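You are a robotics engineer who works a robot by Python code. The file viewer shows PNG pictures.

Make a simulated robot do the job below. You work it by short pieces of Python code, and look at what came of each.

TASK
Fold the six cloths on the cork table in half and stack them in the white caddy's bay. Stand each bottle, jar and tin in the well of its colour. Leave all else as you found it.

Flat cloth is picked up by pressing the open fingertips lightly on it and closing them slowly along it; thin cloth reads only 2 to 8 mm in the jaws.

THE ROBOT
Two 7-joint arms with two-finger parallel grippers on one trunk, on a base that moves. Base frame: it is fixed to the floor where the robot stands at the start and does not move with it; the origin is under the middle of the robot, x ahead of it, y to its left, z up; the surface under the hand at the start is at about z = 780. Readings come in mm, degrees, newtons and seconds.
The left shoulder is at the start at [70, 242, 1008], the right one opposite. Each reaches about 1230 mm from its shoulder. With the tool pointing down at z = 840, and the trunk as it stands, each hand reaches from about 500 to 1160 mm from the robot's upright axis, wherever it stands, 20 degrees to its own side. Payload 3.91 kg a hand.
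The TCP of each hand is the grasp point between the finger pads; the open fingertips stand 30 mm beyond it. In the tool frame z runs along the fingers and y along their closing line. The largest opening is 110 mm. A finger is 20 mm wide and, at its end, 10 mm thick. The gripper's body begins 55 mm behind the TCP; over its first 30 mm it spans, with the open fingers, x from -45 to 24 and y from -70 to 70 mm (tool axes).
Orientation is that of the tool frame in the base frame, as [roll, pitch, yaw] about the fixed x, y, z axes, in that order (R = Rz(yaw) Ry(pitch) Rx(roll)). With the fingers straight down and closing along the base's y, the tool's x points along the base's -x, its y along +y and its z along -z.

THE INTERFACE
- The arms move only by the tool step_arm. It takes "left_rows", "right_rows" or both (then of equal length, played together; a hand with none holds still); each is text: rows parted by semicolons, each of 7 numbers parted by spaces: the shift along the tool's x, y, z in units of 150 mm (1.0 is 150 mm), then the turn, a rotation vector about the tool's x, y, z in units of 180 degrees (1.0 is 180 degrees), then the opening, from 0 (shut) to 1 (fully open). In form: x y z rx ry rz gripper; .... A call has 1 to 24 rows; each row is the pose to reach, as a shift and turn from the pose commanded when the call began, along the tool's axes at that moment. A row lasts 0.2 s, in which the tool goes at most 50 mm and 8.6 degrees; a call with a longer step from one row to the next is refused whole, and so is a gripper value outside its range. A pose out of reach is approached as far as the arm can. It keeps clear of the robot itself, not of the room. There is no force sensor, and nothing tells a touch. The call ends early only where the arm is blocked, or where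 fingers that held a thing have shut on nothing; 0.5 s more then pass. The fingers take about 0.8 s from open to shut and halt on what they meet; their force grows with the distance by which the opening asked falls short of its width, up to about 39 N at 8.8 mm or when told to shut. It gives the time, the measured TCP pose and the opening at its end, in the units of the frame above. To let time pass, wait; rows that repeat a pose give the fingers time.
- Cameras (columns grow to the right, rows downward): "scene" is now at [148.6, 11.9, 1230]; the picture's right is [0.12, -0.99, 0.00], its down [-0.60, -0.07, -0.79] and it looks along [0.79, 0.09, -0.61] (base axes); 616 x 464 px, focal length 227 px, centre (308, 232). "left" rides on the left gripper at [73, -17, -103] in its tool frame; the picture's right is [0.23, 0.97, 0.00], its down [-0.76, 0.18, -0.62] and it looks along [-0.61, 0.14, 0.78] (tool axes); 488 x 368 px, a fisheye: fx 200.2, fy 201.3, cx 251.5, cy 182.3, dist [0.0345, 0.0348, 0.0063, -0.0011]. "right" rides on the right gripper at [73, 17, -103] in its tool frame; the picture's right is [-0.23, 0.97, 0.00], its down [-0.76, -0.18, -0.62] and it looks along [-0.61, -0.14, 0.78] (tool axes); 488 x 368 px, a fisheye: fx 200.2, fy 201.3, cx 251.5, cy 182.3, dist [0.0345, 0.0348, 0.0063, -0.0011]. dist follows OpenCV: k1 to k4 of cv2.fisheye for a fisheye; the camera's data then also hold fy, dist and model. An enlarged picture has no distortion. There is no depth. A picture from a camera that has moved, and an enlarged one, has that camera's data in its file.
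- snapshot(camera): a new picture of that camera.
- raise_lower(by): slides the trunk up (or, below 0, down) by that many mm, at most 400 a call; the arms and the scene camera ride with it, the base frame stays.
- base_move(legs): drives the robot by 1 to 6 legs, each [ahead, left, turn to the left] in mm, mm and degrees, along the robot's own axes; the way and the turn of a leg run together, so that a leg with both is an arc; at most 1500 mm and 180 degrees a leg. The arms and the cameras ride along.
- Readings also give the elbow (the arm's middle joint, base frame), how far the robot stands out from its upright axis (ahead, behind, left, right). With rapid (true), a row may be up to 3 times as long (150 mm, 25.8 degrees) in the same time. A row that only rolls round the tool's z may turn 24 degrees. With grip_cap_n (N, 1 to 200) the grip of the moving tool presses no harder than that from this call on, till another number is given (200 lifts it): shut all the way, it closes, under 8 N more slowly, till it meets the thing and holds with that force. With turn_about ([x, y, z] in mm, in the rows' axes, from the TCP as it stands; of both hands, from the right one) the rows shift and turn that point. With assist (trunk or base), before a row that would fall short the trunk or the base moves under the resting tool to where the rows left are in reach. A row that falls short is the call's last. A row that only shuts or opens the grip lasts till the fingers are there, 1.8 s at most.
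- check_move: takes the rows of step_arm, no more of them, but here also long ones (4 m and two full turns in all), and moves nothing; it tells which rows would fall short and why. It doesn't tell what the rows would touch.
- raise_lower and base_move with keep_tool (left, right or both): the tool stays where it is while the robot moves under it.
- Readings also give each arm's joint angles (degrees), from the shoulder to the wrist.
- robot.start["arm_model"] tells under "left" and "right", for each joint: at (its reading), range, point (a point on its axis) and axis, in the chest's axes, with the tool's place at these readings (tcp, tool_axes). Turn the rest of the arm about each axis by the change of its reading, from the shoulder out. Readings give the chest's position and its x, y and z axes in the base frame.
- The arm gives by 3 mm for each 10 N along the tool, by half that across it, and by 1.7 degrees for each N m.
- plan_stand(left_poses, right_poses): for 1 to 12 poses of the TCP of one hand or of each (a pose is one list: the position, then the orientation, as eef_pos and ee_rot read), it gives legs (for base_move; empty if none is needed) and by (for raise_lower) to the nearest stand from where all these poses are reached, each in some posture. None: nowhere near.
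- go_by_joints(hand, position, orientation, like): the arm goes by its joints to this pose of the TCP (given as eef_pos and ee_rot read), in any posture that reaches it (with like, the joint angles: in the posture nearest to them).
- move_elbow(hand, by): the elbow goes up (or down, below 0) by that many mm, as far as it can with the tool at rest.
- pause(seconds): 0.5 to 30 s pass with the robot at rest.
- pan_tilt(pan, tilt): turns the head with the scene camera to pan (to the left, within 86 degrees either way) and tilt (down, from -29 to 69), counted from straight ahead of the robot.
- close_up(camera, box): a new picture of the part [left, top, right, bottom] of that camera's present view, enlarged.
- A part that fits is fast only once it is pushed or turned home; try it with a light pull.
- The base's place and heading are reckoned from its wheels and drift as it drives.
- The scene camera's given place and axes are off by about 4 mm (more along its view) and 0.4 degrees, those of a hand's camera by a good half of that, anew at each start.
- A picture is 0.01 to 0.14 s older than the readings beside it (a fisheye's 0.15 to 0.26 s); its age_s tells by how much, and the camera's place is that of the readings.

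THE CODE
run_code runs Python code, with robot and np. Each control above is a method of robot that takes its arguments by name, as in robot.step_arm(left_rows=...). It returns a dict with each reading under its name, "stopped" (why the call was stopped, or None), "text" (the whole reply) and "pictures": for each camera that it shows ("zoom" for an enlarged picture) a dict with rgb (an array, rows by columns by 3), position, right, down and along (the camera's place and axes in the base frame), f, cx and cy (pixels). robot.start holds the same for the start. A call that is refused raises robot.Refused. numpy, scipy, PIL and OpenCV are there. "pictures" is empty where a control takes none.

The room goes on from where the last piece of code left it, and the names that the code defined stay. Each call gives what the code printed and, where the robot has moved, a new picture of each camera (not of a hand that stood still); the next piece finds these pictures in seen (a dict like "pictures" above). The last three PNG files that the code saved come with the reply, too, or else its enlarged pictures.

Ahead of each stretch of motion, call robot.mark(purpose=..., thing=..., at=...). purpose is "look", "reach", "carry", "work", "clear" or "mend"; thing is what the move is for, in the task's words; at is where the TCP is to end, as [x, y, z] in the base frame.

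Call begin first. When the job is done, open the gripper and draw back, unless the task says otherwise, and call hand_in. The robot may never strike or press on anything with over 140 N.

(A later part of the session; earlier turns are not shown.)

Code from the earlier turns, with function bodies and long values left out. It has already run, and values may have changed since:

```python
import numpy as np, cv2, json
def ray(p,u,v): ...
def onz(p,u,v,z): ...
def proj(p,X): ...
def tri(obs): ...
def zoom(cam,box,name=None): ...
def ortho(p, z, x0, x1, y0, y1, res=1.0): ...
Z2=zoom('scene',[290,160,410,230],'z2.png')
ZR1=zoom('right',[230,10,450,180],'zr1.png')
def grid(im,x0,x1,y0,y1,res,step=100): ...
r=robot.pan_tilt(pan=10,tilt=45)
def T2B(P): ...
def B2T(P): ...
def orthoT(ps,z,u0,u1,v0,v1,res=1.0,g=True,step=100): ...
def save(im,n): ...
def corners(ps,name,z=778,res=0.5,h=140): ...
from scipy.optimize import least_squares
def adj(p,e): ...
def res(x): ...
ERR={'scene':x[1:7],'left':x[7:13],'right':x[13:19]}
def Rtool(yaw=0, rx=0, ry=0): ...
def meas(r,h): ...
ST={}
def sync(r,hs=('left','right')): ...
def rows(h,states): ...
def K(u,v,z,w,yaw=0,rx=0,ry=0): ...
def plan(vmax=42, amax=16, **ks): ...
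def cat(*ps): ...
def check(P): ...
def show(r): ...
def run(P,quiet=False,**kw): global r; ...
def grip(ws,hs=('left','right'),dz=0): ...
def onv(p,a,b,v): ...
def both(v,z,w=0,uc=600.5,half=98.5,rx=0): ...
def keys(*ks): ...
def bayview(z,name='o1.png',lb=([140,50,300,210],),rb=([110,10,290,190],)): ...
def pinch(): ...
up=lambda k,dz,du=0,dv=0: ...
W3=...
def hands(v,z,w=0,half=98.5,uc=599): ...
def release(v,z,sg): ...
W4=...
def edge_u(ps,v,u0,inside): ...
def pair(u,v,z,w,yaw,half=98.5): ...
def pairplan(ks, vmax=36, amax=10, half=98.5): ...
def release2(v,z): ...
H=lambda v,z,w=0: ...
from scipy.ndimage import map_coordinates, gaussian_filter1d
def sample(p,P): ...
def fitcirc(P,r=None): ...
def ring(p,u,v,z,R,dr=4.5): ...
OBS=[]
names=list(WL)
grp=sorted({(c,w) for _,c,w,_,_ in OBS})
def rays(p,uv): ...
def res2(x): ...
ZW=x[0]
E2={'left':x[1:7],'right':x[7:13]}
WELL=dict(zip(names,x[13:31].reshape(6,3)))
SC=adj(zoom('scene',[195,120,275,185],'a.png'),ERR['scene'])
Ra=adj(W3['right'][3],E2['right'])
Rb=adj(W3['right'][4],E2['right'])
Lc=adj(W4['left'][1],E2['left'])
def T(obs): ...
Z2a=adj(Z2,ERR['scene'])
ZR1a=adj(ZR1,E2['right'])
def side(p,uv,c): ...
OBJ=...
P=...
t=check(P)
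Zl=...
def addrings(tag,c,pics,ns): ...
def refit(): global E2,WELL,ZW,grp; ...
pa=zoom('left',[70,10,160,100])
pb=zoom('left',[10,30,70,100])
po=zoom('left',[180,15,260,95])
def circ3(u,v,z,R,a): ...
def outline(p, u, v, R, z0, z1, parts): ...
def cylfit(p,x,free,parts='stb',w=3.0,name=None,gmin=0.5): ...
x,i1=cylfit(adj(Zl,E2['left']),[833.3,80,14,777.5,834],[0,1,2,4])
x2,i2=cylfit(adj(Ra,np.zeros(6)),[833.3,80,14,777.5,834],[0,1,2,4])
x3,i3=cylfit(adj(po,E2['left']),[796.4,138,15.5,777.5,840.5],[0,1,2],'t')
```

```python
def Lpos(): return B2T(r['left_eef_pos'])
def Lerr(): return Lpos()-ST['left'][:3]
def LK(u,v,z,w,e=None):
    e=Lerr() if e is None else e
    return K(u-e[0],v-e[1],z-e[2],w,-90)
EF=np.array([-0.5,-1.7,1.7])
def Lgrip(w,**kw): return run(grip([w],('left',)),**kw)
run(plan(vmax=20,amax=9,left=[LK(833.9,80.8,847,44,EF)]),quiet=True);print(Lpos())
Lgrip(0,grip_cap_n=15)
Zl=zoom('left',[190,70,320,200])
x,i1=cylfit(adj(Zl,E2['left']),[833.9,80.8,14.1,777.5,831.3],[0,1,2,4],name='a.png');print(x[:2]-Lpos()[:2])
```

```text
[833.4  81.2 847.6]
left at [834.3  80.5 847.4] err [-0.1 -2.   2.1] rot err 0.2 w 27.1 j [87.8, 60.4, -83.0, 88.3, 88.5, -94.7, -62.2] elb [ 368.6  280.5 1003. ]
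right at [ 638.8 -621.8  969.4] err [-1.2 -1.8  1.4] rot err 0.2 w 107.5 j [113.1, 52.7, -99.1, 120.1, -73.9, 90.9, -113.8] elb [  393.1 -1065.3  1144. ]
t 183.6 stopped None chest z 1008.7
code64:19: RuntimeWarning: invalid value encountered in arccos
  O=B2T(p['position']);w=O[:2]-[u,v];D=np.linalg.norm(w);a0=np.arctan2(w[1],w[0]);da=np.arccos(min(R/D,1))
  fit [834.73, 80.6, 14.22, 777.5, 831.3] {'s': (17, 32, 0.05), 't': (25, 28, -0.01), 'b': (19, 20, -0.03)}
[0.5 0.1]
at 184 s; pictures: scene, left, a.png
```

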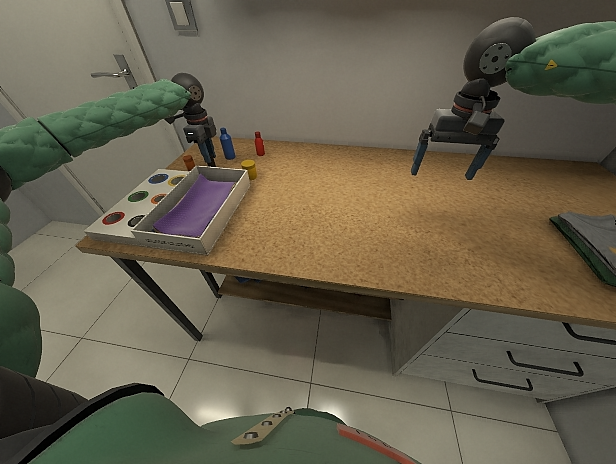

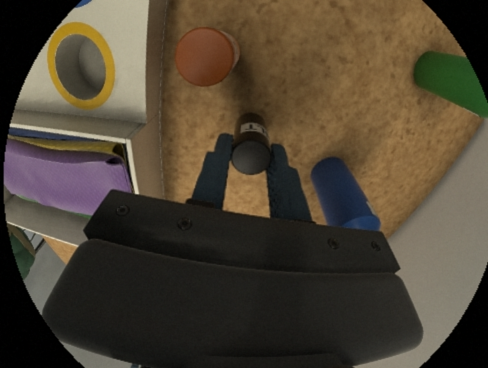

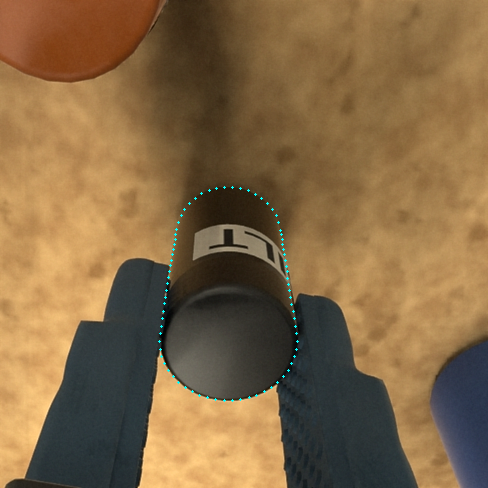

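```python
HOLD=dict(n='black',R=14.2,d0=777.5-Lpos()[2],d1=831.3-Lpos()[2],off=x[:2]-Lpos()[:2])
def carry(zc=None,via=None):
    n=HOLD['n'];w=WELL[n][:2]-HOLD['off'];s0=ST['left'];zh=ZW+5-HOLD['d0'];zc=zc or 856-HOLD['d0']
    d=w-s0[:2];d/=np.linalg.norm(d)
    ks=[K(s0[0],s0[1],s0[2]+0.55*(zc-s0[2]),0,-90),K(*(s0[:2]+35*d),zc,0,-90)]+([K(*via,zc+2,0,-90)] if via else [])+[LK(*(w-25*d),zc,0,EF),LK(*w,zh+14,0,EF),LK(*w,zh,0,EF)]
    P=plan(vmax=40,amax=11,left=ks);t=check(P)
    if 'every row is in reach' not in t: print(t);return
    robot.mark(purpose='carry',thing=n+' container into its well',at=T2B([*w,zh-38]).tolist())
    run(P)
def align(box=[195,65,315,185],parts='stb'):
    n=HOLD['n'];p=adj(zoom('left',box),E2['left']);c=Lpos()
    x,im=cylfit(p,[*(c[:2]+HOLD['off']),HOLD['R'],c[2]+HOLD['d0'],c[2]+HOLD['d1']],[0,1],parts,w=2)
    pts=[];u,v,R=WELL[n];rr=np.arange(R-3,R+3,0.1)
    for a in np.radians(np.arange(0,360,4)):
        P=np.stack([u+rr*np.cos(a),v+rr*np.sin(a),np.full(len(rr),ZW)],1);cc,ok,_=sample(p,P)
        if not ok.all(): continue
        g=np.linalg.norm(gaussian_filter1d(cc,3,axis=0,order=1),axis=1);k=g.argmax()
        if 3<k<len(rr)-4 and g[k]>1.5 and cc[-1].min()>cc[0].min()+15: pts.append(P[k,:2])
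    pts=np.array(pts);so=least_squares(lambda y:np.linalg.norm(pts-y,axis=1)-R,[u,v],loss='cauchy',f_scale=0.15);wc=so.x
    for a in proj(p,T2B(circ3(*wc,ZW,R,np.linspace(0,6.28,40)))): cv2.circle(im,(int(a[0]),int(a[1])),1,(255,0,255),-1)
    save(im,'a.png');print('well',wc.round(2),'inliers',(abs(so.fun)<0.3).sum(),len(pts),'free fit',fitcirc(pts[abs(so.fun)<0.4])[0].round(2).tolist(),'thing',x[:2],'in hand',x[:2]-c[:2],'move by',(wc-x[:2]).round(2).tolist())
    return wc-x[:2]
carry()
d=align()
zoom('scene',[110,185,170,240],'b.png')
```

```text
left at [499.1 122.3 889.4] err [-0.6 -1.8  2.3] rot err 0.2 w 27.0 j [90.5, 94.4, -80.8, 128.5, 95.7, -97.4, -55.5] elb [  64.3  371.7 1014. ]
right at [ 639.  -621.9  969.5] err [-1.  -1.9  1.5] rot err 0.2 w 107.5 j [113.0, 52.7, -99.2, 119.7, -73.9, 90.9, -114.1] elb [  394.1 -1065.2  1143. ]
t 186.8 stopped None chest z 1007.7
  fit [499.28, 122.73, 14.2, 819.5, 873.3] {'s': (17, 32, 0.08), 't': (24, 28, 0.0), 'b': (16, 20, 0.07)}
well [498.  122.3] inliers 59 60 free fit [497.98, 122.35, 23.19] thing [499.3 122.7] in hand [0.2 0.4] move by [-1.29, -0.42]
at 187 s; pictures: scene, left, a.png, b.png
```

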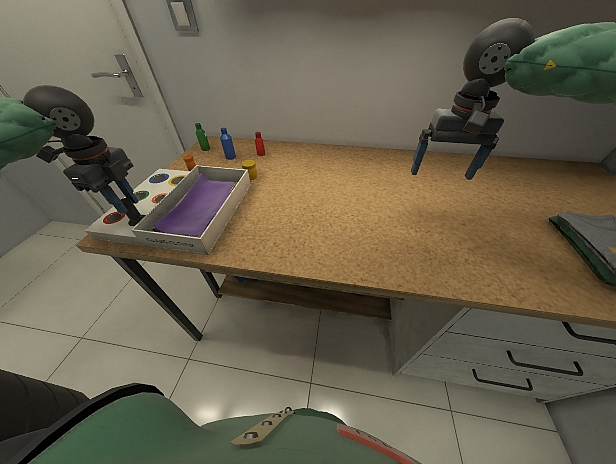

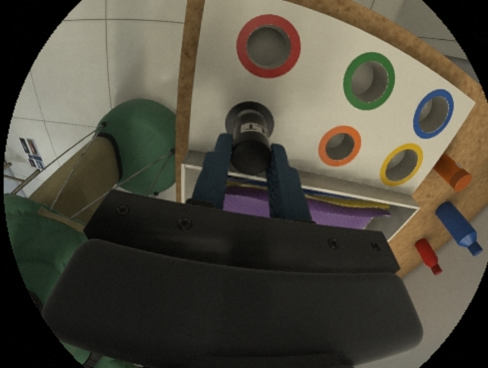

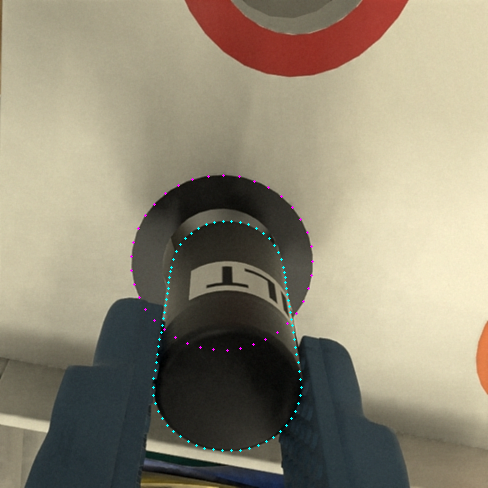

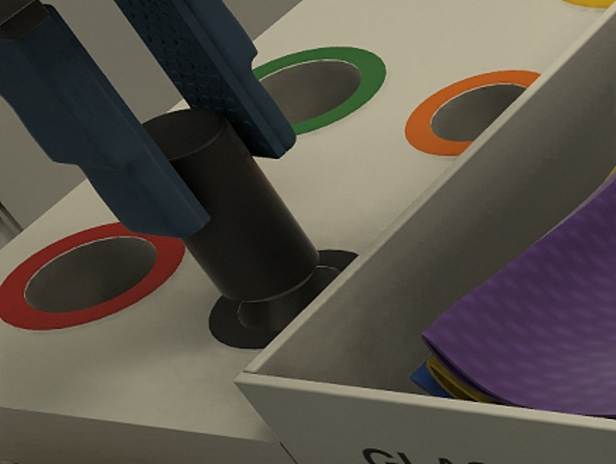

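```python
addrings('7','left',[zoom('left',b) for b in ([225,5,315,95],[330,40,410,120],[400,80,470,150],[305,115,375,180],[370,135,435,195])],['red','green','blue','orange','yellow'])
def enter(d,depth=7):
    s0=ST['left'].copy();z=Lpos()[2]+HOLD['d0']-ZW
    a=np.tile(s0,(5,1));a[:,:2]+=d;a[:,2]-=np.array([0.5,z*0.4,z*0.8,z+depth*0.4,z+depth])
    e0=Lerr();run({'left':a},quiet=True);print('at',Lpos(),'lag',Lerr()-e0,'w',r['left_width']);return (Lerr()-e0)[2]
lag=enter(d)
zoom('left',[195,65,315,185],'a.png');zoom('scene',[110,185,170,240],'b.png')
```

```text
red 7 [497.76, 194.07, 26.2] 72
green 7 [595.33, 194.43, 27.65] 72
blue 7 [692.93, 194.78, 30.12] 72
orange 7 [595.47, 122.79, 24.69] 72
yellow 7 [693.02, 123.09, 32.64] 72
at [497.7 121.8 876.7] lag [-0.1 -0.  -0.1] w 27.0
at 188 s; pictures: scene, left, a.png, b.png
```

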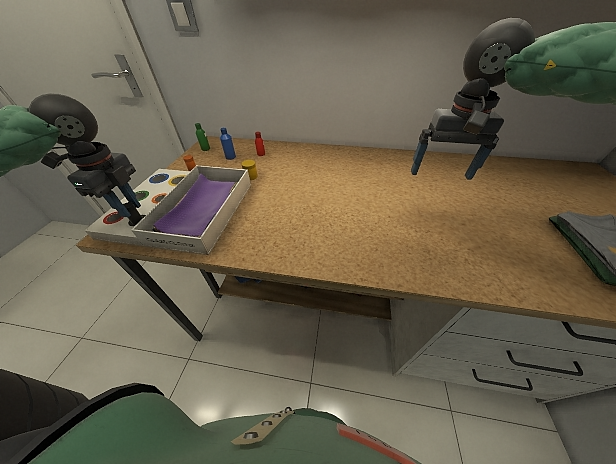

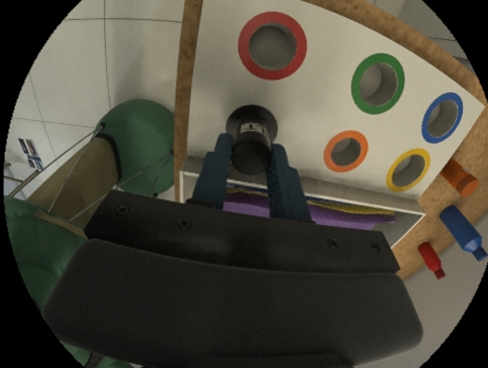

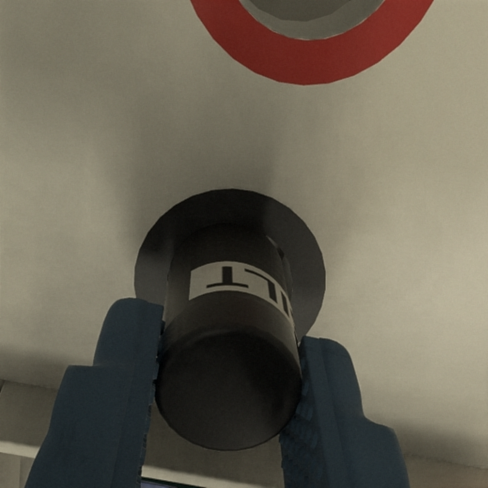

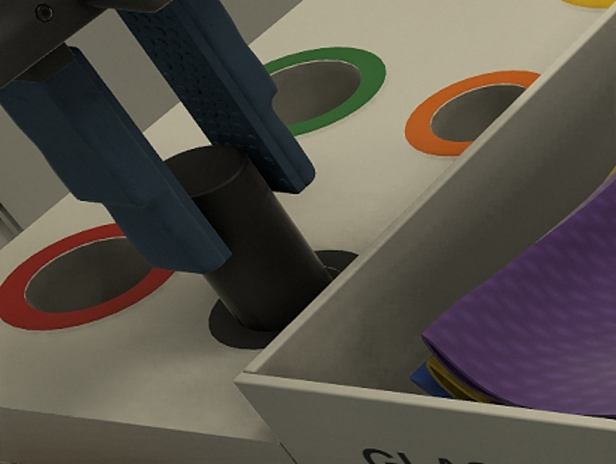

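```python
def seat(zb=780.5):
    e0=Lerr();k=ST['left'].copy();k[2]=zb-HOLD['d0']-e0[2]
    run(plan(vmax=12,amax=6,left=[k]),quiet=True);print('at',Lpos(),'bottom',Lpos()[2]+HOLD['d0'],'lag',Lerr()-e0,'w',r['left_width'])
seat()
zoom('scene',[110,185,170,240],'b.png')
```

```text
at [497.3 121.7 853.2] bottom 783.3000000000001 lag [-0.4 -0.1  2.8] w 27.0
at 189 s; pictures: scene, left, b.png
```

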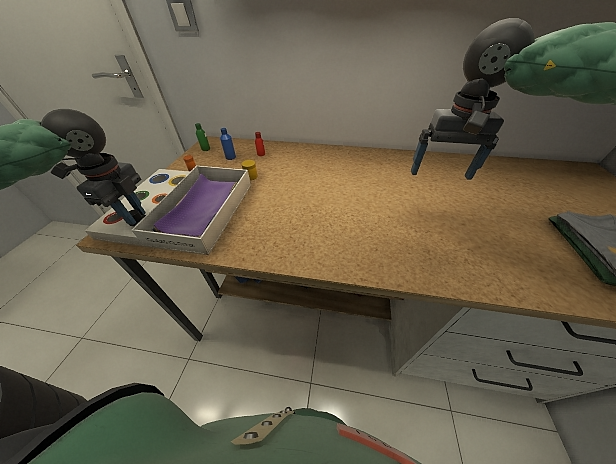

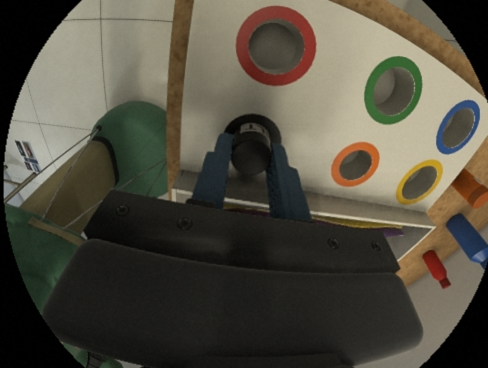

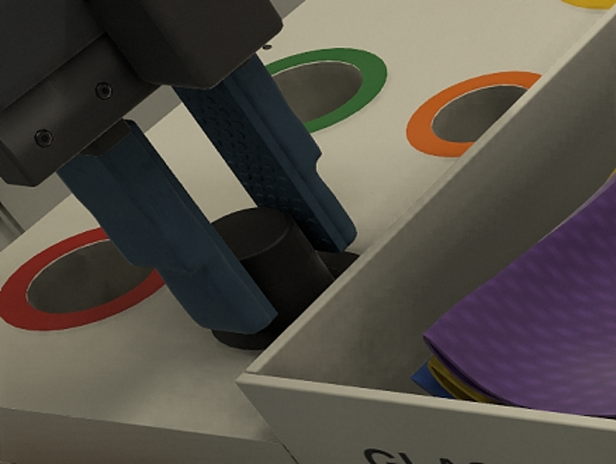

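```python
def letgo_to(n,zhover,zc,wopen,wrel):
    robot.mark(purpose='clear',thing=HOLD['n']+' container',at=T2B(ST['left'][:3]+[0,0,40]).tolist())
    Lgrip(wrel,quiet=True)
    s0=ST['left'];o=np.array(OBJ[n][:2]);d=o-s0[:2];d/=np.linalg.norm(d)
    P=plan(vmax=42,amax=12,left=[K(s0[0],s0[1],s0[2]+30,wrel,-90),K(*(s0[:2]+40*d),zc,(wrel+wopen)/2,-90),LK(*(o-30*d),zc,wopen,EF),LK(*o,zhover,wopen,EF)])
    t=check(P)
    if 'every row is in reach' not in t: print(t);return
    robot.mark(purpose='reach',thing=n+' container',at=T2B([*o,zhover-35]).tolist())
    run(P)
OBJ['orange']=(796.2,140.1,839.5,15.3)
letgo_to('orange',890,912,48,42)
Zl=zoom('left',[190,70,320,200])
x,i1=cylfit(adj(Zl,E2['left']),[*OBJ['orange'][:2],15.4,777.5,838],[0,1,2,4],name='a.png')
zoom('scene',[110,185,170,240],'b.png')
```

```text
left at [796.2 140.  890.7] err [-0.5 -1.8  2.4] rot err 0.3 w 48.0 j [91.4, 66.3, -83.3, 90.4, 90.1, -97.6, -65.9] elb [ 321.2  308.3 1019. ]
right at [ 638.8 -622.1  969.6] err [-1.2 -2.1  1.6] rot err 0.2 w 107.5 j [113.1, 52.8, -99.1, 120.0, -73.9, 90.9, -113.9] elb [  393.1 -1065.3  1144. ]
t 193.0 stopped None chest z 1008.1
  fit [797.35, 138.89, 15.64, 777.5, 837.36] {'s': (22, 32, 0.02), 't': (21, 28, -0.06), 'b': (20, 20, 0.01)}
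at 193 s; pictures: scene, left, a.png, b.png
```

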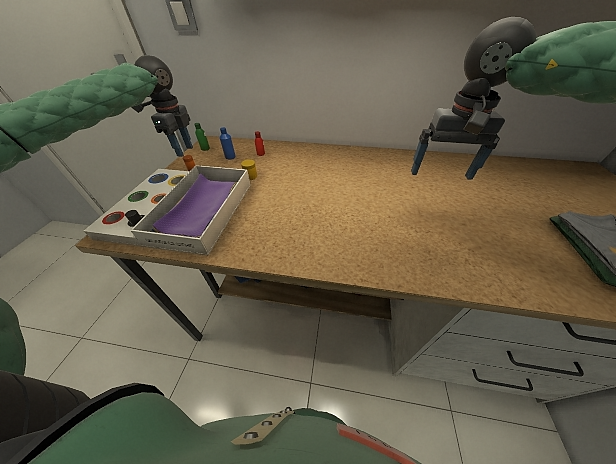

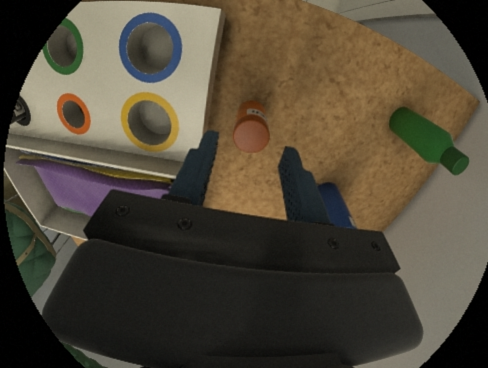

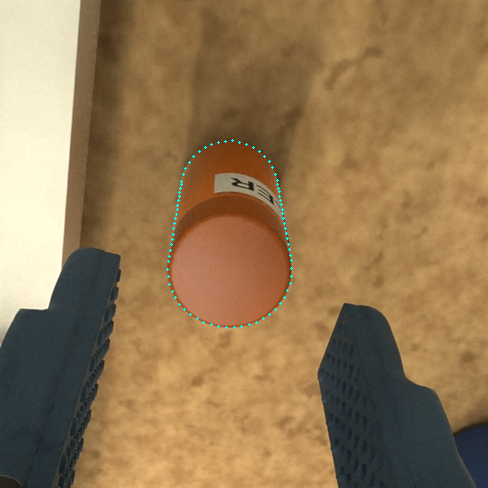

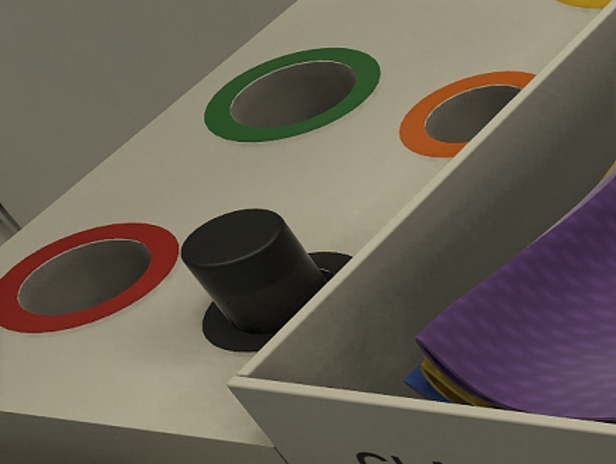

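```python
def pick(n,x,zg,wo,parts='stb',free=[0,1,2,4],box=[190,70,320,200]):
    global HOLD
    run(plan(vmax=20,amax=9,left=[LK(x[0]-0.3,x[1],zg,wo,np.array([-0.4,-1.8,2.1]))]),quiet=True)
    Lgrip(0,grip_cap_n=15,quiet=True);c=Lpos();print('grip at',c,r['left_width'])
    y,_=cylfit(adj(zoom('left',box),E2['left']),x,free,parts,w=2,name='c.png')
    HOLD=dict(n=n,R=y[2],d0=777.5-c[2],d1=y[4]-c[2],off=y[:2]-c[:2]);print(HOLD)
    return 2*y[2]-4.5<r['left_width']<2*y[2]+2
refit()
if pick('orange',x,850,46):
    carry();d=align()
```

```text
cost 35.3 z 813.8 +-1.2 [[1.01, -0.63, 1.13, -0.07, 0.05, -0.04], [0.5, 1.82, -4.68, 0.17, 0.09, 0.03]] [0.47, 0.77, 1.01, 0.03, 0.06, 0.07]
{'blue': [694.7, 195.8, 30.3], 'yellow': [694.9, 123.8, 32.8], 'green': [596.6, 195.5, 27.8], 'orange': [596.8, 123.5, 24.8], 'red': [498.6, 195.2, 26.3], 'black': [498.8, 123.1, 23.3]} [0.5 0.6 0.1]
{('left', '1'): [0.7, -0.2, -0.4], ('left', '2'): [0.0, -0.1, -0.0], ('left', '3'): [-0.3, 0.2, 0.1], ('left', '5'): [-0.6, 0.1, -0.0], ('left', '6'): [-0.3, -0.2, -0.1], ('left', '7'): [0.4, 0.1, 0.3], ('right', '1'): [0.0, 0.6, 0.5], ('right', '2'): [0.9, -0.6, -0.0], ('right', '3'): [-0.3, 0.4, -0.0], ('right', '5'): [-0.6, -0.2, -0.1]}
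grip at [796.8 139.8 849.8] 30.1
  fit [798.04, 140.31, 16.0, 777.5, 837.02] {'s': (21, 32, 0.06), 't': (24, 28, -0.07), 'b': (20, 20, 0.0)}
{'n': 'orange', 'R': np.float64(16.004887820457892), 'd0': np.float64(-72.29999999999984), 'd1': np.float64(-12.784412164419905), 'off': array([1.2, 0.5])}
left at [595.3 123.7 891.3] err [-0.7 -1.   1.9] rot err 0.2 w 30.0 j [87.3, 84.8, -78.3, 117.9, 93.6, -97.8, -56.6] elb [ 155.7  365.  1015. ]
right at [ 638.9 -622.   969.5] err [-1.1 -2.   1.5] rot err 0.2 w 107.5 j [112.9, 52.8, -99.2, 119.9, -74.1, 90.7, -114.0] elb [  394.1 -1065.2  1144. ]
t 198.3 stopped None chest z 1010.4
  fit [596.2, 124.2, 16.0, 819.0, 878.52] {'s': (21, 32, 0.14), 't': (22, 28, 0.01), 'b': (20, 20, 0.02)}
well [596.5 124.5] inliers 57 59 free fit [596.48, 124.53, 24.79] thing [596.2 124.2] in hand [0.9 0.5] move by [0.28, 0.31]
at 198 s; pictures: scene, left, c.png, a.png
```

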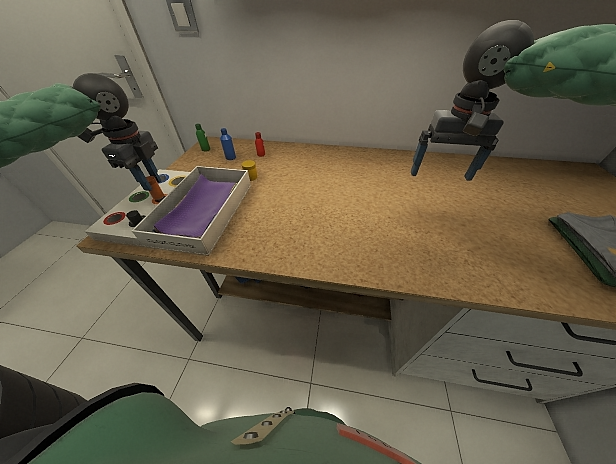

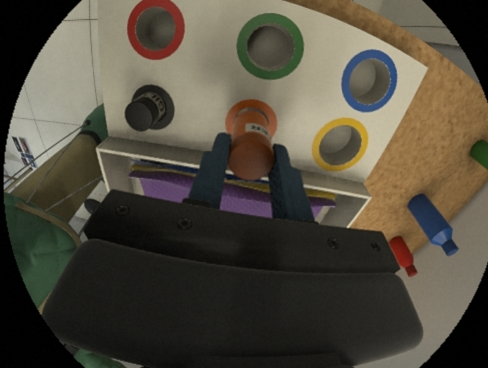

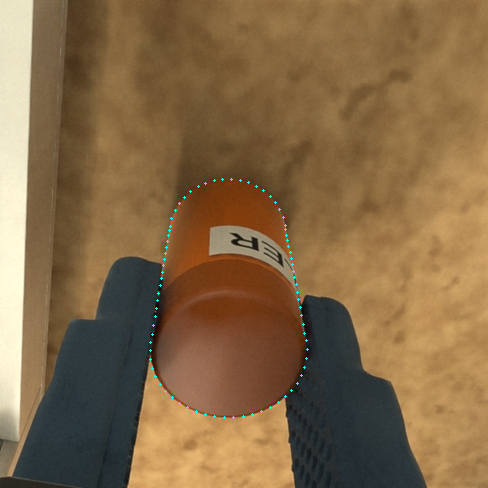

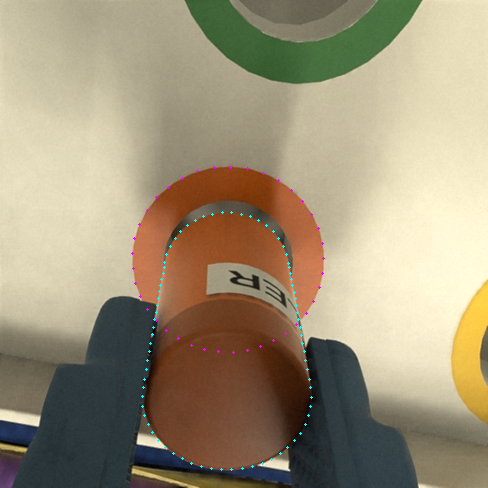

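```python
def put(d):
    lag=enter(d)
    if lag>1.5: print('caught on the rim');return False
    seat(782.3);return Lpos()[2]+HOLD['d0']<785
if put(d):
    letgo_to('yellow',888,912,58,44)
    Zl=zoom('left',[180,60,330,210])
    x,i1=cylfit(adj(Zl,E2['left']),[*OBJ['yellow'][:2],23.3,777.5,832],[0,1,2,4],name='a.png')
    save(orthoT([adj(p,E2['left']) for p in (seen['left'] if False else robot.snapshot(camera='left')['pictures']['left'],Zl)],835.5,720,860,-130,0,0.3,step=20),'b.png')
```

```text
at [595.8 122.7 879.1] lag [ 0.2 -1.3 -0. ] w 30.0
at [595.7 122.7 855.7] bottom 783.4000000000001 lag [-0.1 -0.   1.1] w 30.0
left at [799.2 -81.  888.1] err [-0.8 -2.2  1.8] rot err 0.3 w 55.9 j [90.4, 54.2, -82.9, 99.3, 91.1, -97.0, -44.8] elb [ 416.   244.7 1022. ]
right at [ 639.  -622.8  969.2] err [-1.  -2.8  1.2] rot err 0.2 w 107.5 j [112.9, 52.8, -99.5, 120.3, -74.3, 90.5, -113.7] elb [  393.1 -1065.3  1148. ]
t 204.2 stopped None chest z 1014.4
  fit [803.34, -78.97, 23.73, 777.5, 830.84] {'s': (18, 32, -0.33), 't': (25, 28, -0.03), 'b': (20, 20, 0.03)}
at 204 s; pictures: scene, left, a.png, b.png
```

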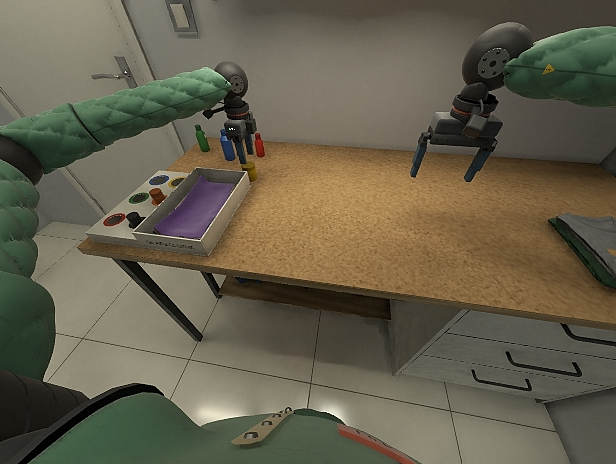

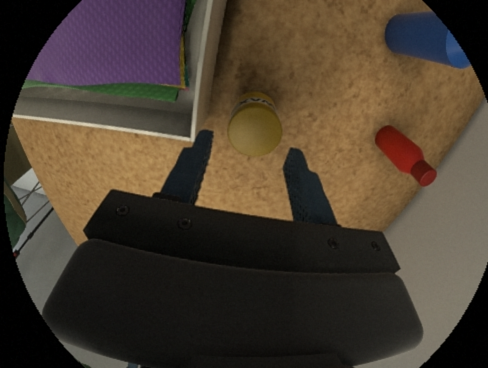

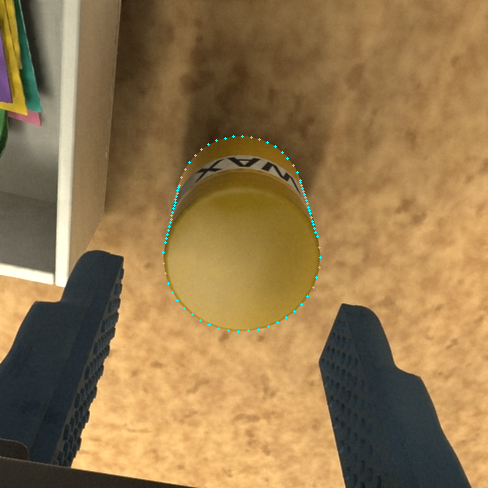

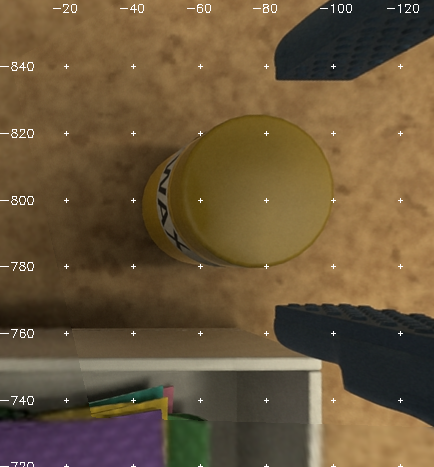

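```python
if pick('yellow',x,846,58,box=[180,60,330,210]):
    carry();d=align([180,50,330,200])
```

```text
grip at [802.6 -79.2 846.6] 46.0
  fit [803.77, -79.56, 24.27, 777.5, 830.8] {'s': (23, 32, 0.03), 't': (28, 28, -0.01), 'b': (20, 20, 0.01)}
{'n': 'yellow', 'R': np.float64(24.26744769484603), 'd0': np.float64(-69.09999999999991), 'd1': np.float64(-15.798224108963154), 'off': array([ 1.1, -0.3])}
left at [694.5 124.  888.4] err [ 0.3 -1.8  2.2] rot err 0.3 w 46.0 j [89.3, 75.5, -81.5, 105.8, 91.7, -97.1, -59.6] elb [ 240.7  343.5 1018. ]
right at [ 639.  -622.2  969.4] err [-1.  -2.2  1.4] rot err 0.2 w 107.5 j [112.8, 52.8, -99.5, 120.1, -74.3, 90.4, -113.9] elb [  394.1 -1065.2  1147. ]
t 209.8 stopped None chest z 1014.2
  fit [695.55, 123.62, 24.27, 819.3, 872.6] {'s': (22, 32, 0.12), 't': (15, 28, -0.12), 'b': (20, 20, 0.01)}
well [695.7 123.8] inliers 51 54 free fit [695.74, 123.83, 32.78] thing [695.6 123.6] in hand [ 1.  -0.4] move by [0.19, 0.19]
at 210 s; pictures: scene, left, c.png, a.png
```

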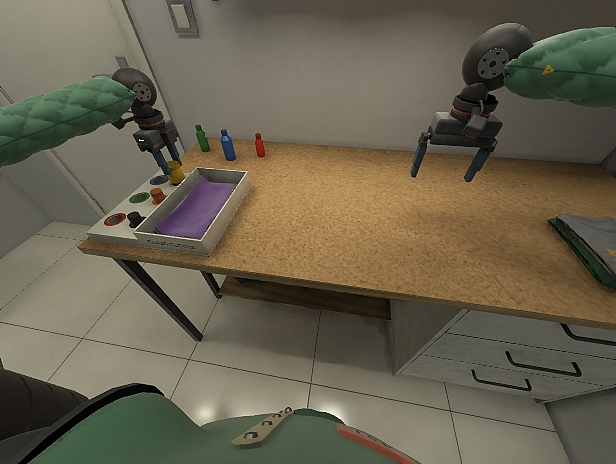

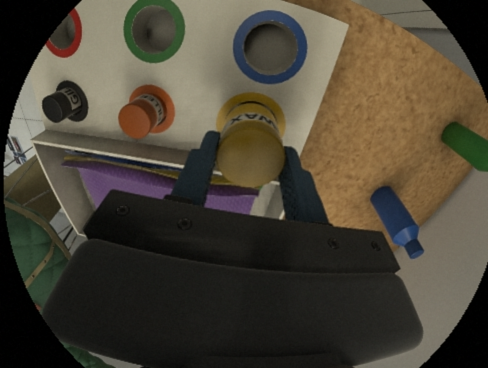

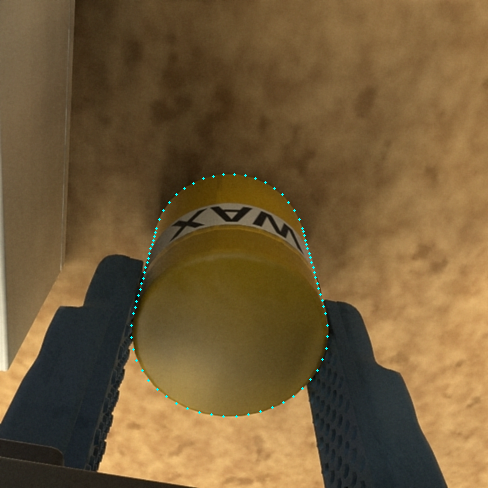

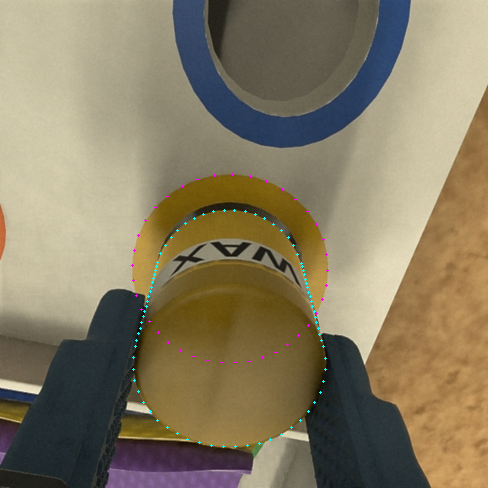

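```python
if put(d):
    letgo_to('red',914,938,56,58)
    Zl=zoom('left',[190,60,320,190],'a.png')
    x,i1=cylfit(adj(Zl,E2['left']),[973,-65,16.8,777.5,833],[0,1,2],'sb',name='b.png')
```

```text
at [694.5 123.9 876.2] lag [-0.2 -0.3  0.3] w 46.0
at [694.  123.8 852.5] bottom 783.4 lag [-0.6 -0.2  1.1] w 46.0
left at [971.2 -65.2 914.5] err [-0.8 -1.9  2.2] rot err 0.3 w 58.0 j [92.4, 39.3, -82.6, 68.1, 88.0, -98.4, -61.2] elb [ 510.2  141.7 1038. ]
right at [ 639.  -623.2  969.3] err [-1.  -3.2  1.3] rot err 0.2 w 107.5 j [113.2, 52.8, -99.6, 120.4, -74.2, 90.4, -113.7] elb [  393.1 -1065.3  1149. ]
t 217.0 stopped None chest z 1013.8
  fit [972.94, -61.87, 17.68, 777.5, 833.0] {'s': (27, 32, 0.02), 'b': (11, 20, -0.03)}
at 217 s; pictures: scene, left, a.png, b.png
```

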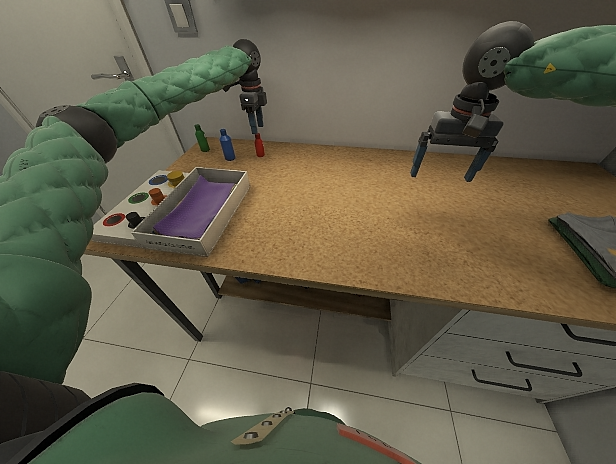

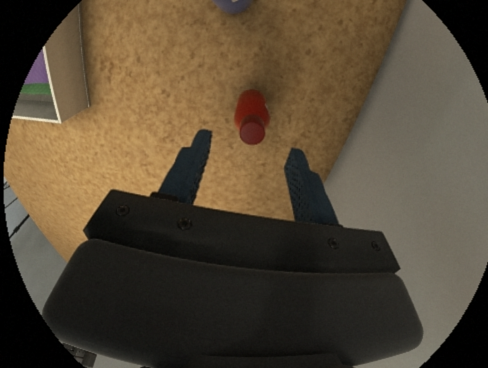

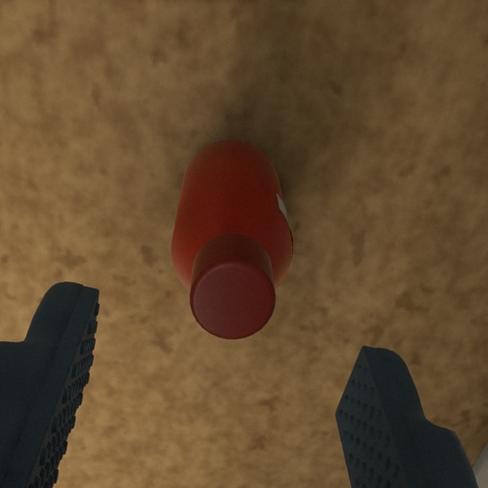

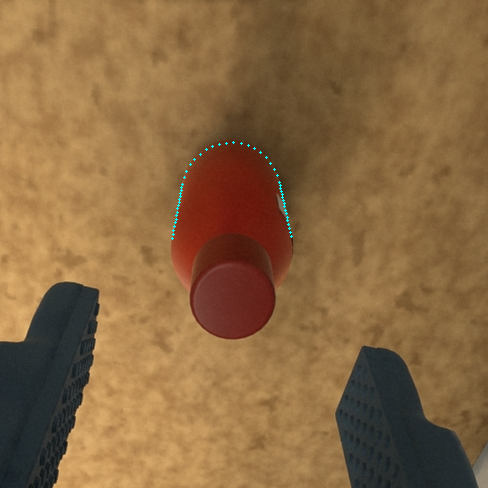

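```python
xc,_=cylfit(adj(Zl,E2['left']),[973,-63,9.5,850,865],[0,1,2],'t')
x[:2]=(x[:2]+xc[:2])/2 if np.linalg.norm(x[:2]-xc[:2])<4 else x[:2];x[4]=825
if pick('red',x,847,52,parts='sb',free=[0,1,2]):
    carry(zc=862-HOLD['d0']);d=align(parts='sb')
```

```text
fit [972.61, -60.89, 10.69, 850.0, 865.0] {'t': (28, 28, -0.0)}
grip at [971.9 -61.8 847.1] 33.1
  fit [972.73, -62.7, 17.66, 777.5, 825.0] {'s': (21, 32, -0.01), 'b': (20, 20, -0.01)}
{'n': 'red', 'R': np.float64(17.66338311322902), 'd0': np.float64(-69.59999999999991), 'd1': np.float64(-22.09999999999991), 'off': array([ 0.8, -0.9])}
left at [498.  196.4 889.2] err [-0.3 -1.4  2.5] rot err 0.2 w 33.0 j [87.5, 98.5, -79.2, 122.9, 94.5, -96.5, -65.2] elb [  26.2  370.4 1022. ]
right at [ 638.9 -622.2  969.5] err [-1.1 -2.2  1.5] rot err 0.2 w 107.5 j [113.0, 52.7, -99.7, 119.9, -74.1, 90.4, -114.1] elb [  394.1 -1065.2  1147. ]
t 225.1 stopped None chest z 1012.6
  fit [498.85, 195.55, 17.66, 819.6, 867.1] {'s': (23, 32, 0.0), 'b': (18, 20, 0.0)}
well [498.4 195. ] inliers 57 59 free fit [498.39, 194.79, 26.45] thing [498.9 195.5] in hand [ 0.9 -0.9] move by [-0.45, -0.57]
at 225 s; pictures: scene, left, c.png, a.png
```

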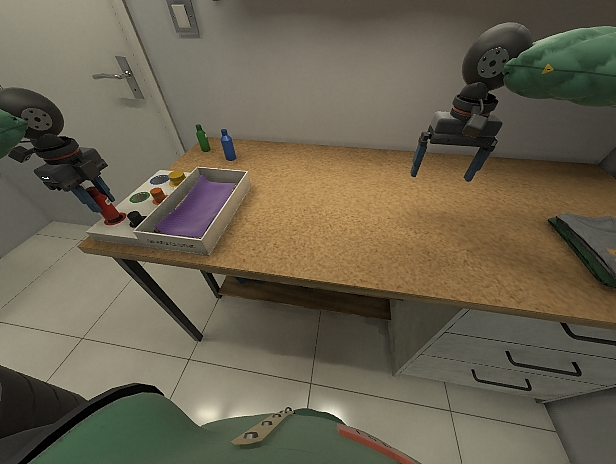

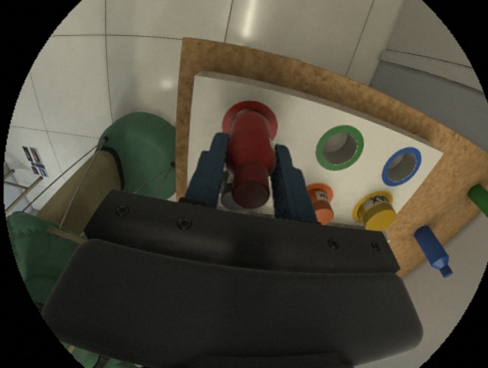

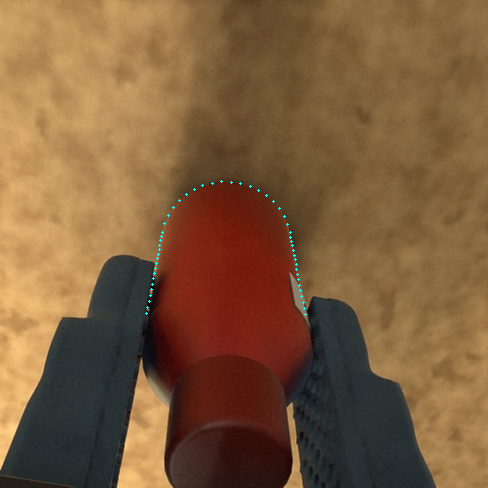

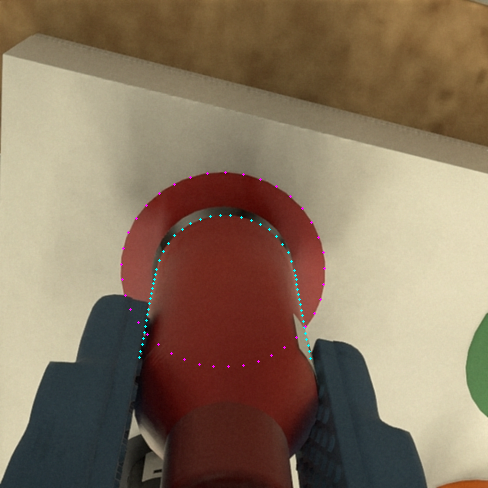

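```python
def letgo_to(n,zhover,zc,wopen,wrel,zclear):
    robot.mark(purpose='clear',thing=HOLD['n']+' container',at=T2B([*ST['left'][:2],zclear]).tolist())
    Lgrip(wrel,quiet=True)
    s0=ST['left'];o=np.array(OBJ[n][:2]);d=o-s0[:2];d/=np.linalg.norm(d)
    P=plan(vmax=42,amax=12,left=[K(s0[0],s0[1],zclear,wrel,-90),K(*(s0[:2]+40*d),zc,(wrel+wopen)/2,-90),LK(*(o-30*d),zc,wopen,EF),LK(*o,zhover,wopen,EF)])
    t=check(P)
    if 'every row is in reach' not in t: print(t);return
    robot.mark(purpose='reach',thing=n+' container',at=T2B([*o,zhover-65]).tolist())
    run(P)
OBJ['green']=(978,184,882.7,18.4)
if put(d):
    letgo_to('green',930,945,58,48,910)
    Zl=zoom('left',[190,60,320,190])
    x,i1=cylfit(adj(Zl,E2['left']),[978,184,19,777.5,838],[0,1,2],'sb',name='b.png')
    xc,_=cylfit(adj(Zl,E2['left']),[*x[:2],11,865,880.5],[0,1,2],'t',name='a.png')
```

```text
at [497.9 195.5 876.2] lag [ 0.4 -0.4 -0.2] w 33.0
at [497.7 195.3 852.7] bottom 783.1 lag [-0.2 -0.2  0.8] w 33.0
left at [978.2 183.9 931.1] err [-0.3 -1.8  2.8] rot err 0.4 w 57.0 j [93.9, 45.6, -81.9, 50.5, 85.1, -99.3, -85.4] elb [ 472.7  188.7 1048. ]
right at [ 638.8 -622.2  969.5] err [-1.2 -2.2  1.5] rot err 0.2 w 107.5 j [113.2, 52.8, -99.7, 120.4, -74.2, 90.4, -113.7] elb [  393.1 -1065.3  1150. ]
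t 232.2 stopped None chest z 1014.5
  fit [980.19, 187.0, 18.85, 777.5, 838.0] {'s': (26, 32, 0.0), 'b': (16, 20, -0.01)}
  fit [980.08, 186.86, 10.62, 865.0, 880.5] {'t': (28, 28, 0.0)}
at 232 s; pictures: scene, left, b.png, a.png
```

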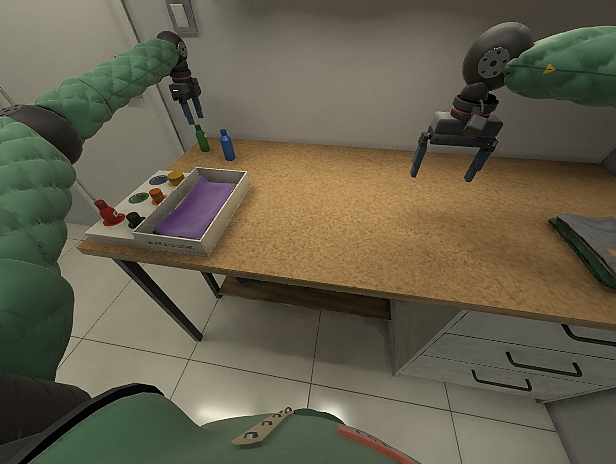

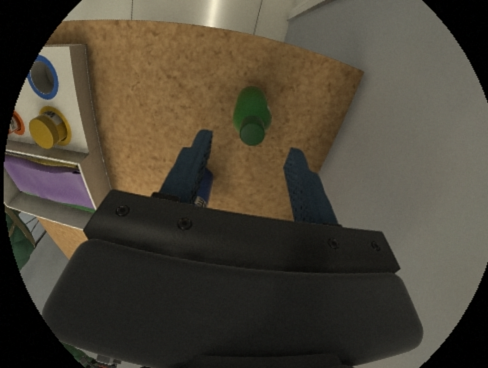

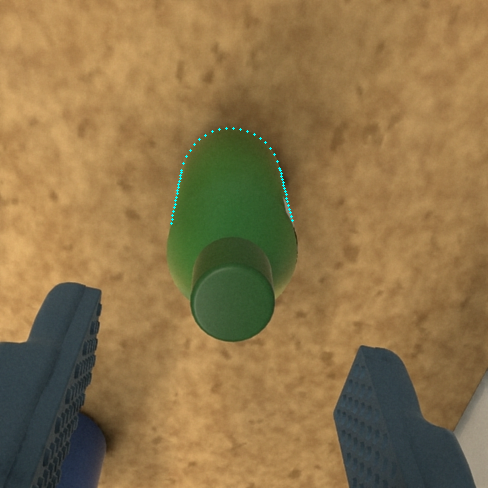

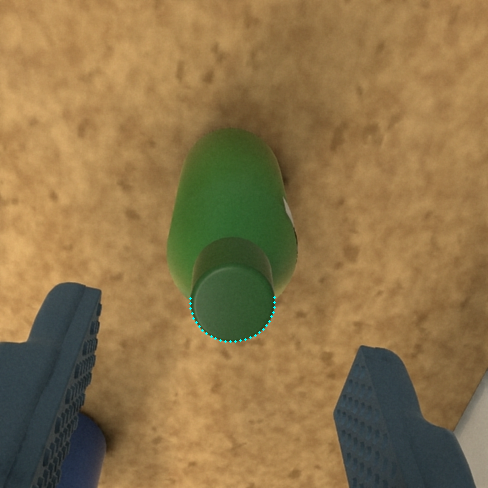

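```python
x[4]=836
if pick('green',x,860,54,parts='sb',free=[0,1,2]):
    carry(zc=850-HOLD['d0']);d=align([195,55,315,175],parts='sb')
```

```text
grip at [981.1 187.4 860.3] 36.1
  fit [982.03, 186.91, 18.81, 777.5, 836.0] {'s': (21, 32, 0.01), 'b': (19, 20, -0.02)}
{'n': 'green', 'R': np.float64(18.80973821514295), 'd0': np.float64(-82.79999999999984), 'd1': np.float64(-24.29999999999984), 'off': array([ 0.9, -0.5])}
left at [596.3 195.7 901.7] err [ 0.1 -2.   1.8] rot err 0.2 w 36.0 j [88.6, 87.9, -79.1, 112.4, 93.3, -98.5, -65.2] elb [ 126.1  368.6 1020. ]
right at [ 639.  -622.   969.4] err [-1.  -2.   1.4] rot err 0.2 w 107.5 j [112.9, 52.8, -99.6, 120.0, -74.2, 90.4, -114.1] elb [  394.1 -1065.2  1147. ]
t 238.5 stopped None chest z 1013.3
  fit [597.27, 195.1, 18.81, 818.9, 877.4] {'s': (23, 32, 0.08), 'b': (19, 20, -0.0)}
well [596.7 195.6] inliers 49 62 free fit [596.63, 195.85, 27.54] thing [597.3 195.1] in hand [ 1.  -0.6] move by [-0.55, 0.45]
at 239 s; pictures: scene, left, c.png, a.png
```

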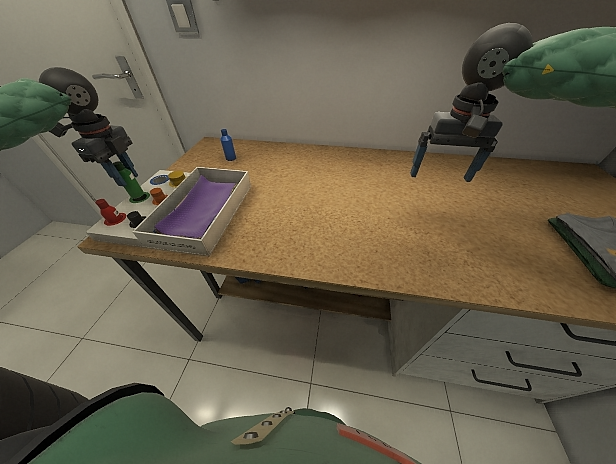

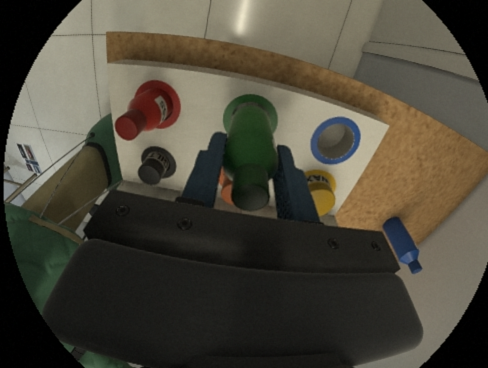

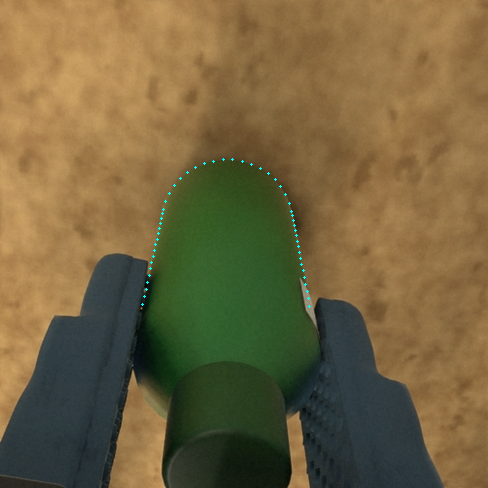

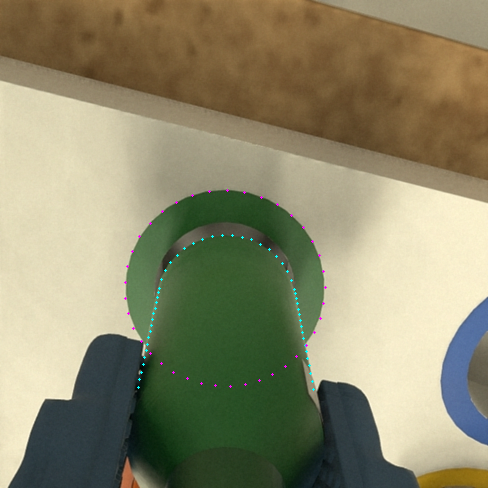

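```python
OBJ['blue']=(928.5,52,891.8,21)
if put(d):
    letgo_to('blue',938,953,60,50,925)
    Zl=zoom('left',[190,60,320,190])
    x,i1=cylfit(adj(Zl,E2['left']),[928.5,52,21.3,777.5,845],[0,1,2],'sb',name='b.png')
    xc,_=cylfit(adj(Zl,E2['left']),[*x[:2],11,875,889.5],[0,1,2],'t',name='a.png')
```

```text
at [595.5 196.  890.2] lag [-0.2 -0.1  0.6] w 36.0
at [595.5 196.2 866. ] bottom 783.2 lag [-0.   0.2  0.9] w 36.0
left at [928.7  51.4 938.6] err [-0.3 -2.3  2.3] rot err 0.3 w 58.9 j [92.4, 48.7, -80.0, 71.8, 87.5, -101.2, -67.1] elb [ 453.2  209.6 1038. ]
right at [ 638.9 -622.5  969.4] err [-1.1 -2.5  1.4] rot err 0.2 w 107.5 j [113.0, 52.8, -99.6, 120.4, -74.3, 90.4, -113.7] elb [  393.1 -1065.3  1149. ]
t 244.9 stopped None chest z 1014.9
  fit [928.47, 52.13, 21.19, 777.5, 845.0] {'s': (29, 32, 0.01), 'b': (20, 20, 0.0)}
  fit [928.54, 51.47, 10.61, 875.0, 889.5] {'t': (28, 28, 0.01)}
at 245 s; pictures: scene, left, b.png, a.png
```

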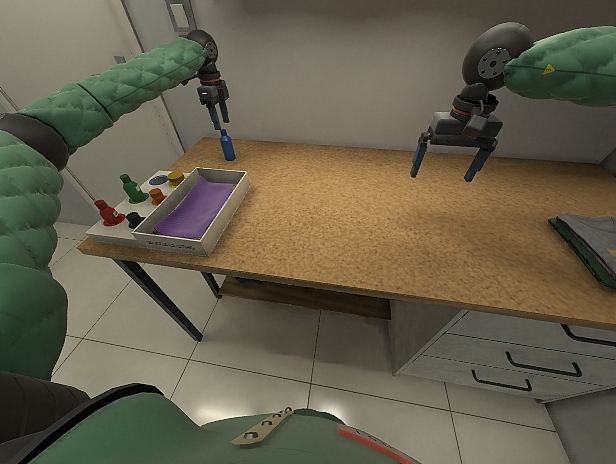

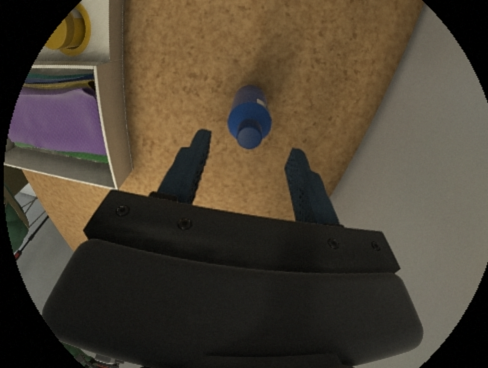

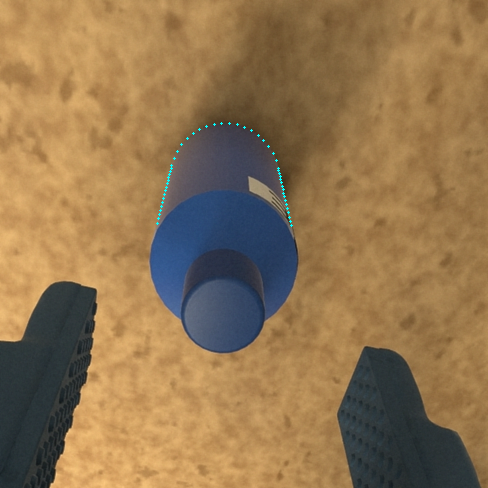

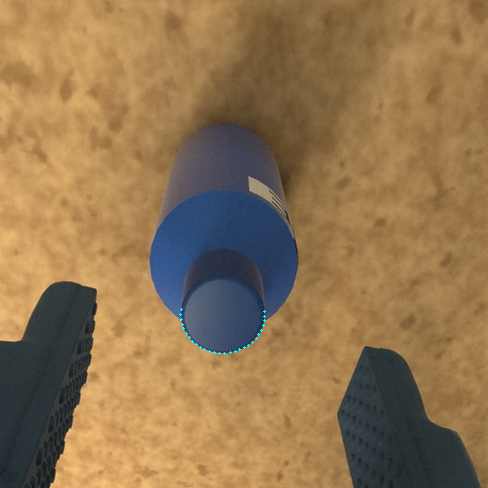

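```python
x[4]=844
if pick('blue',x,868,58,parts='sb',free=[0,1,2]):
    carry(zc=852-HOLD['d0']);d=align([195,55,315,175],parts='sb')
```

```text
grip at [928.4  52.1 868.6] 41.1
  fit [929.05, 51.6, 21.33, 777.5, 844.0] {'s': (27, 32, -0.02), 'b': (20, 20, -0.01)}
{'n': 'blue', 'R': np.float64(21.32747163323906), 'd0': np.float64(-91.09999999999991), 'd1': np.float64(-24.59999999999991), 'off': array([ 0.7, -0.5])}
left at [693.9 196.6 910.6] err [-0.6 -1.5  2.4] rot err 0.2 w 41.1 j [87.3, 78.0, -77.1, 100.5, 91.1, -99.7, -67.5] elb [ 217.7  350.9 1019. ]
right at [ 638.9 -622.1  969.5] err [-1.1 -2.1  1.5] rot err 0.2 w 107.5 j [112.8, 52.9, -99.7, 120.2, -74.5, 90.2, -113.9] elb [  394.2 -1066.2  1149. ]
t 251.2 stopped None chest z 1016.9
  fit [694.65, 196.4, 21.33, 819.5, 886.0] {'s': (27, 32, 0.17), 'b': (19, 20, -0.07)}
well [694.4 196.1] inliers 59 62 free fit [694.35, 196.13, 30.27] thing [694.6 196.4] in hand [ 0.7 -0.2] move by [-0.3, -0.27]
at 251 s; pictures: scene, left, c.png, a.png
```

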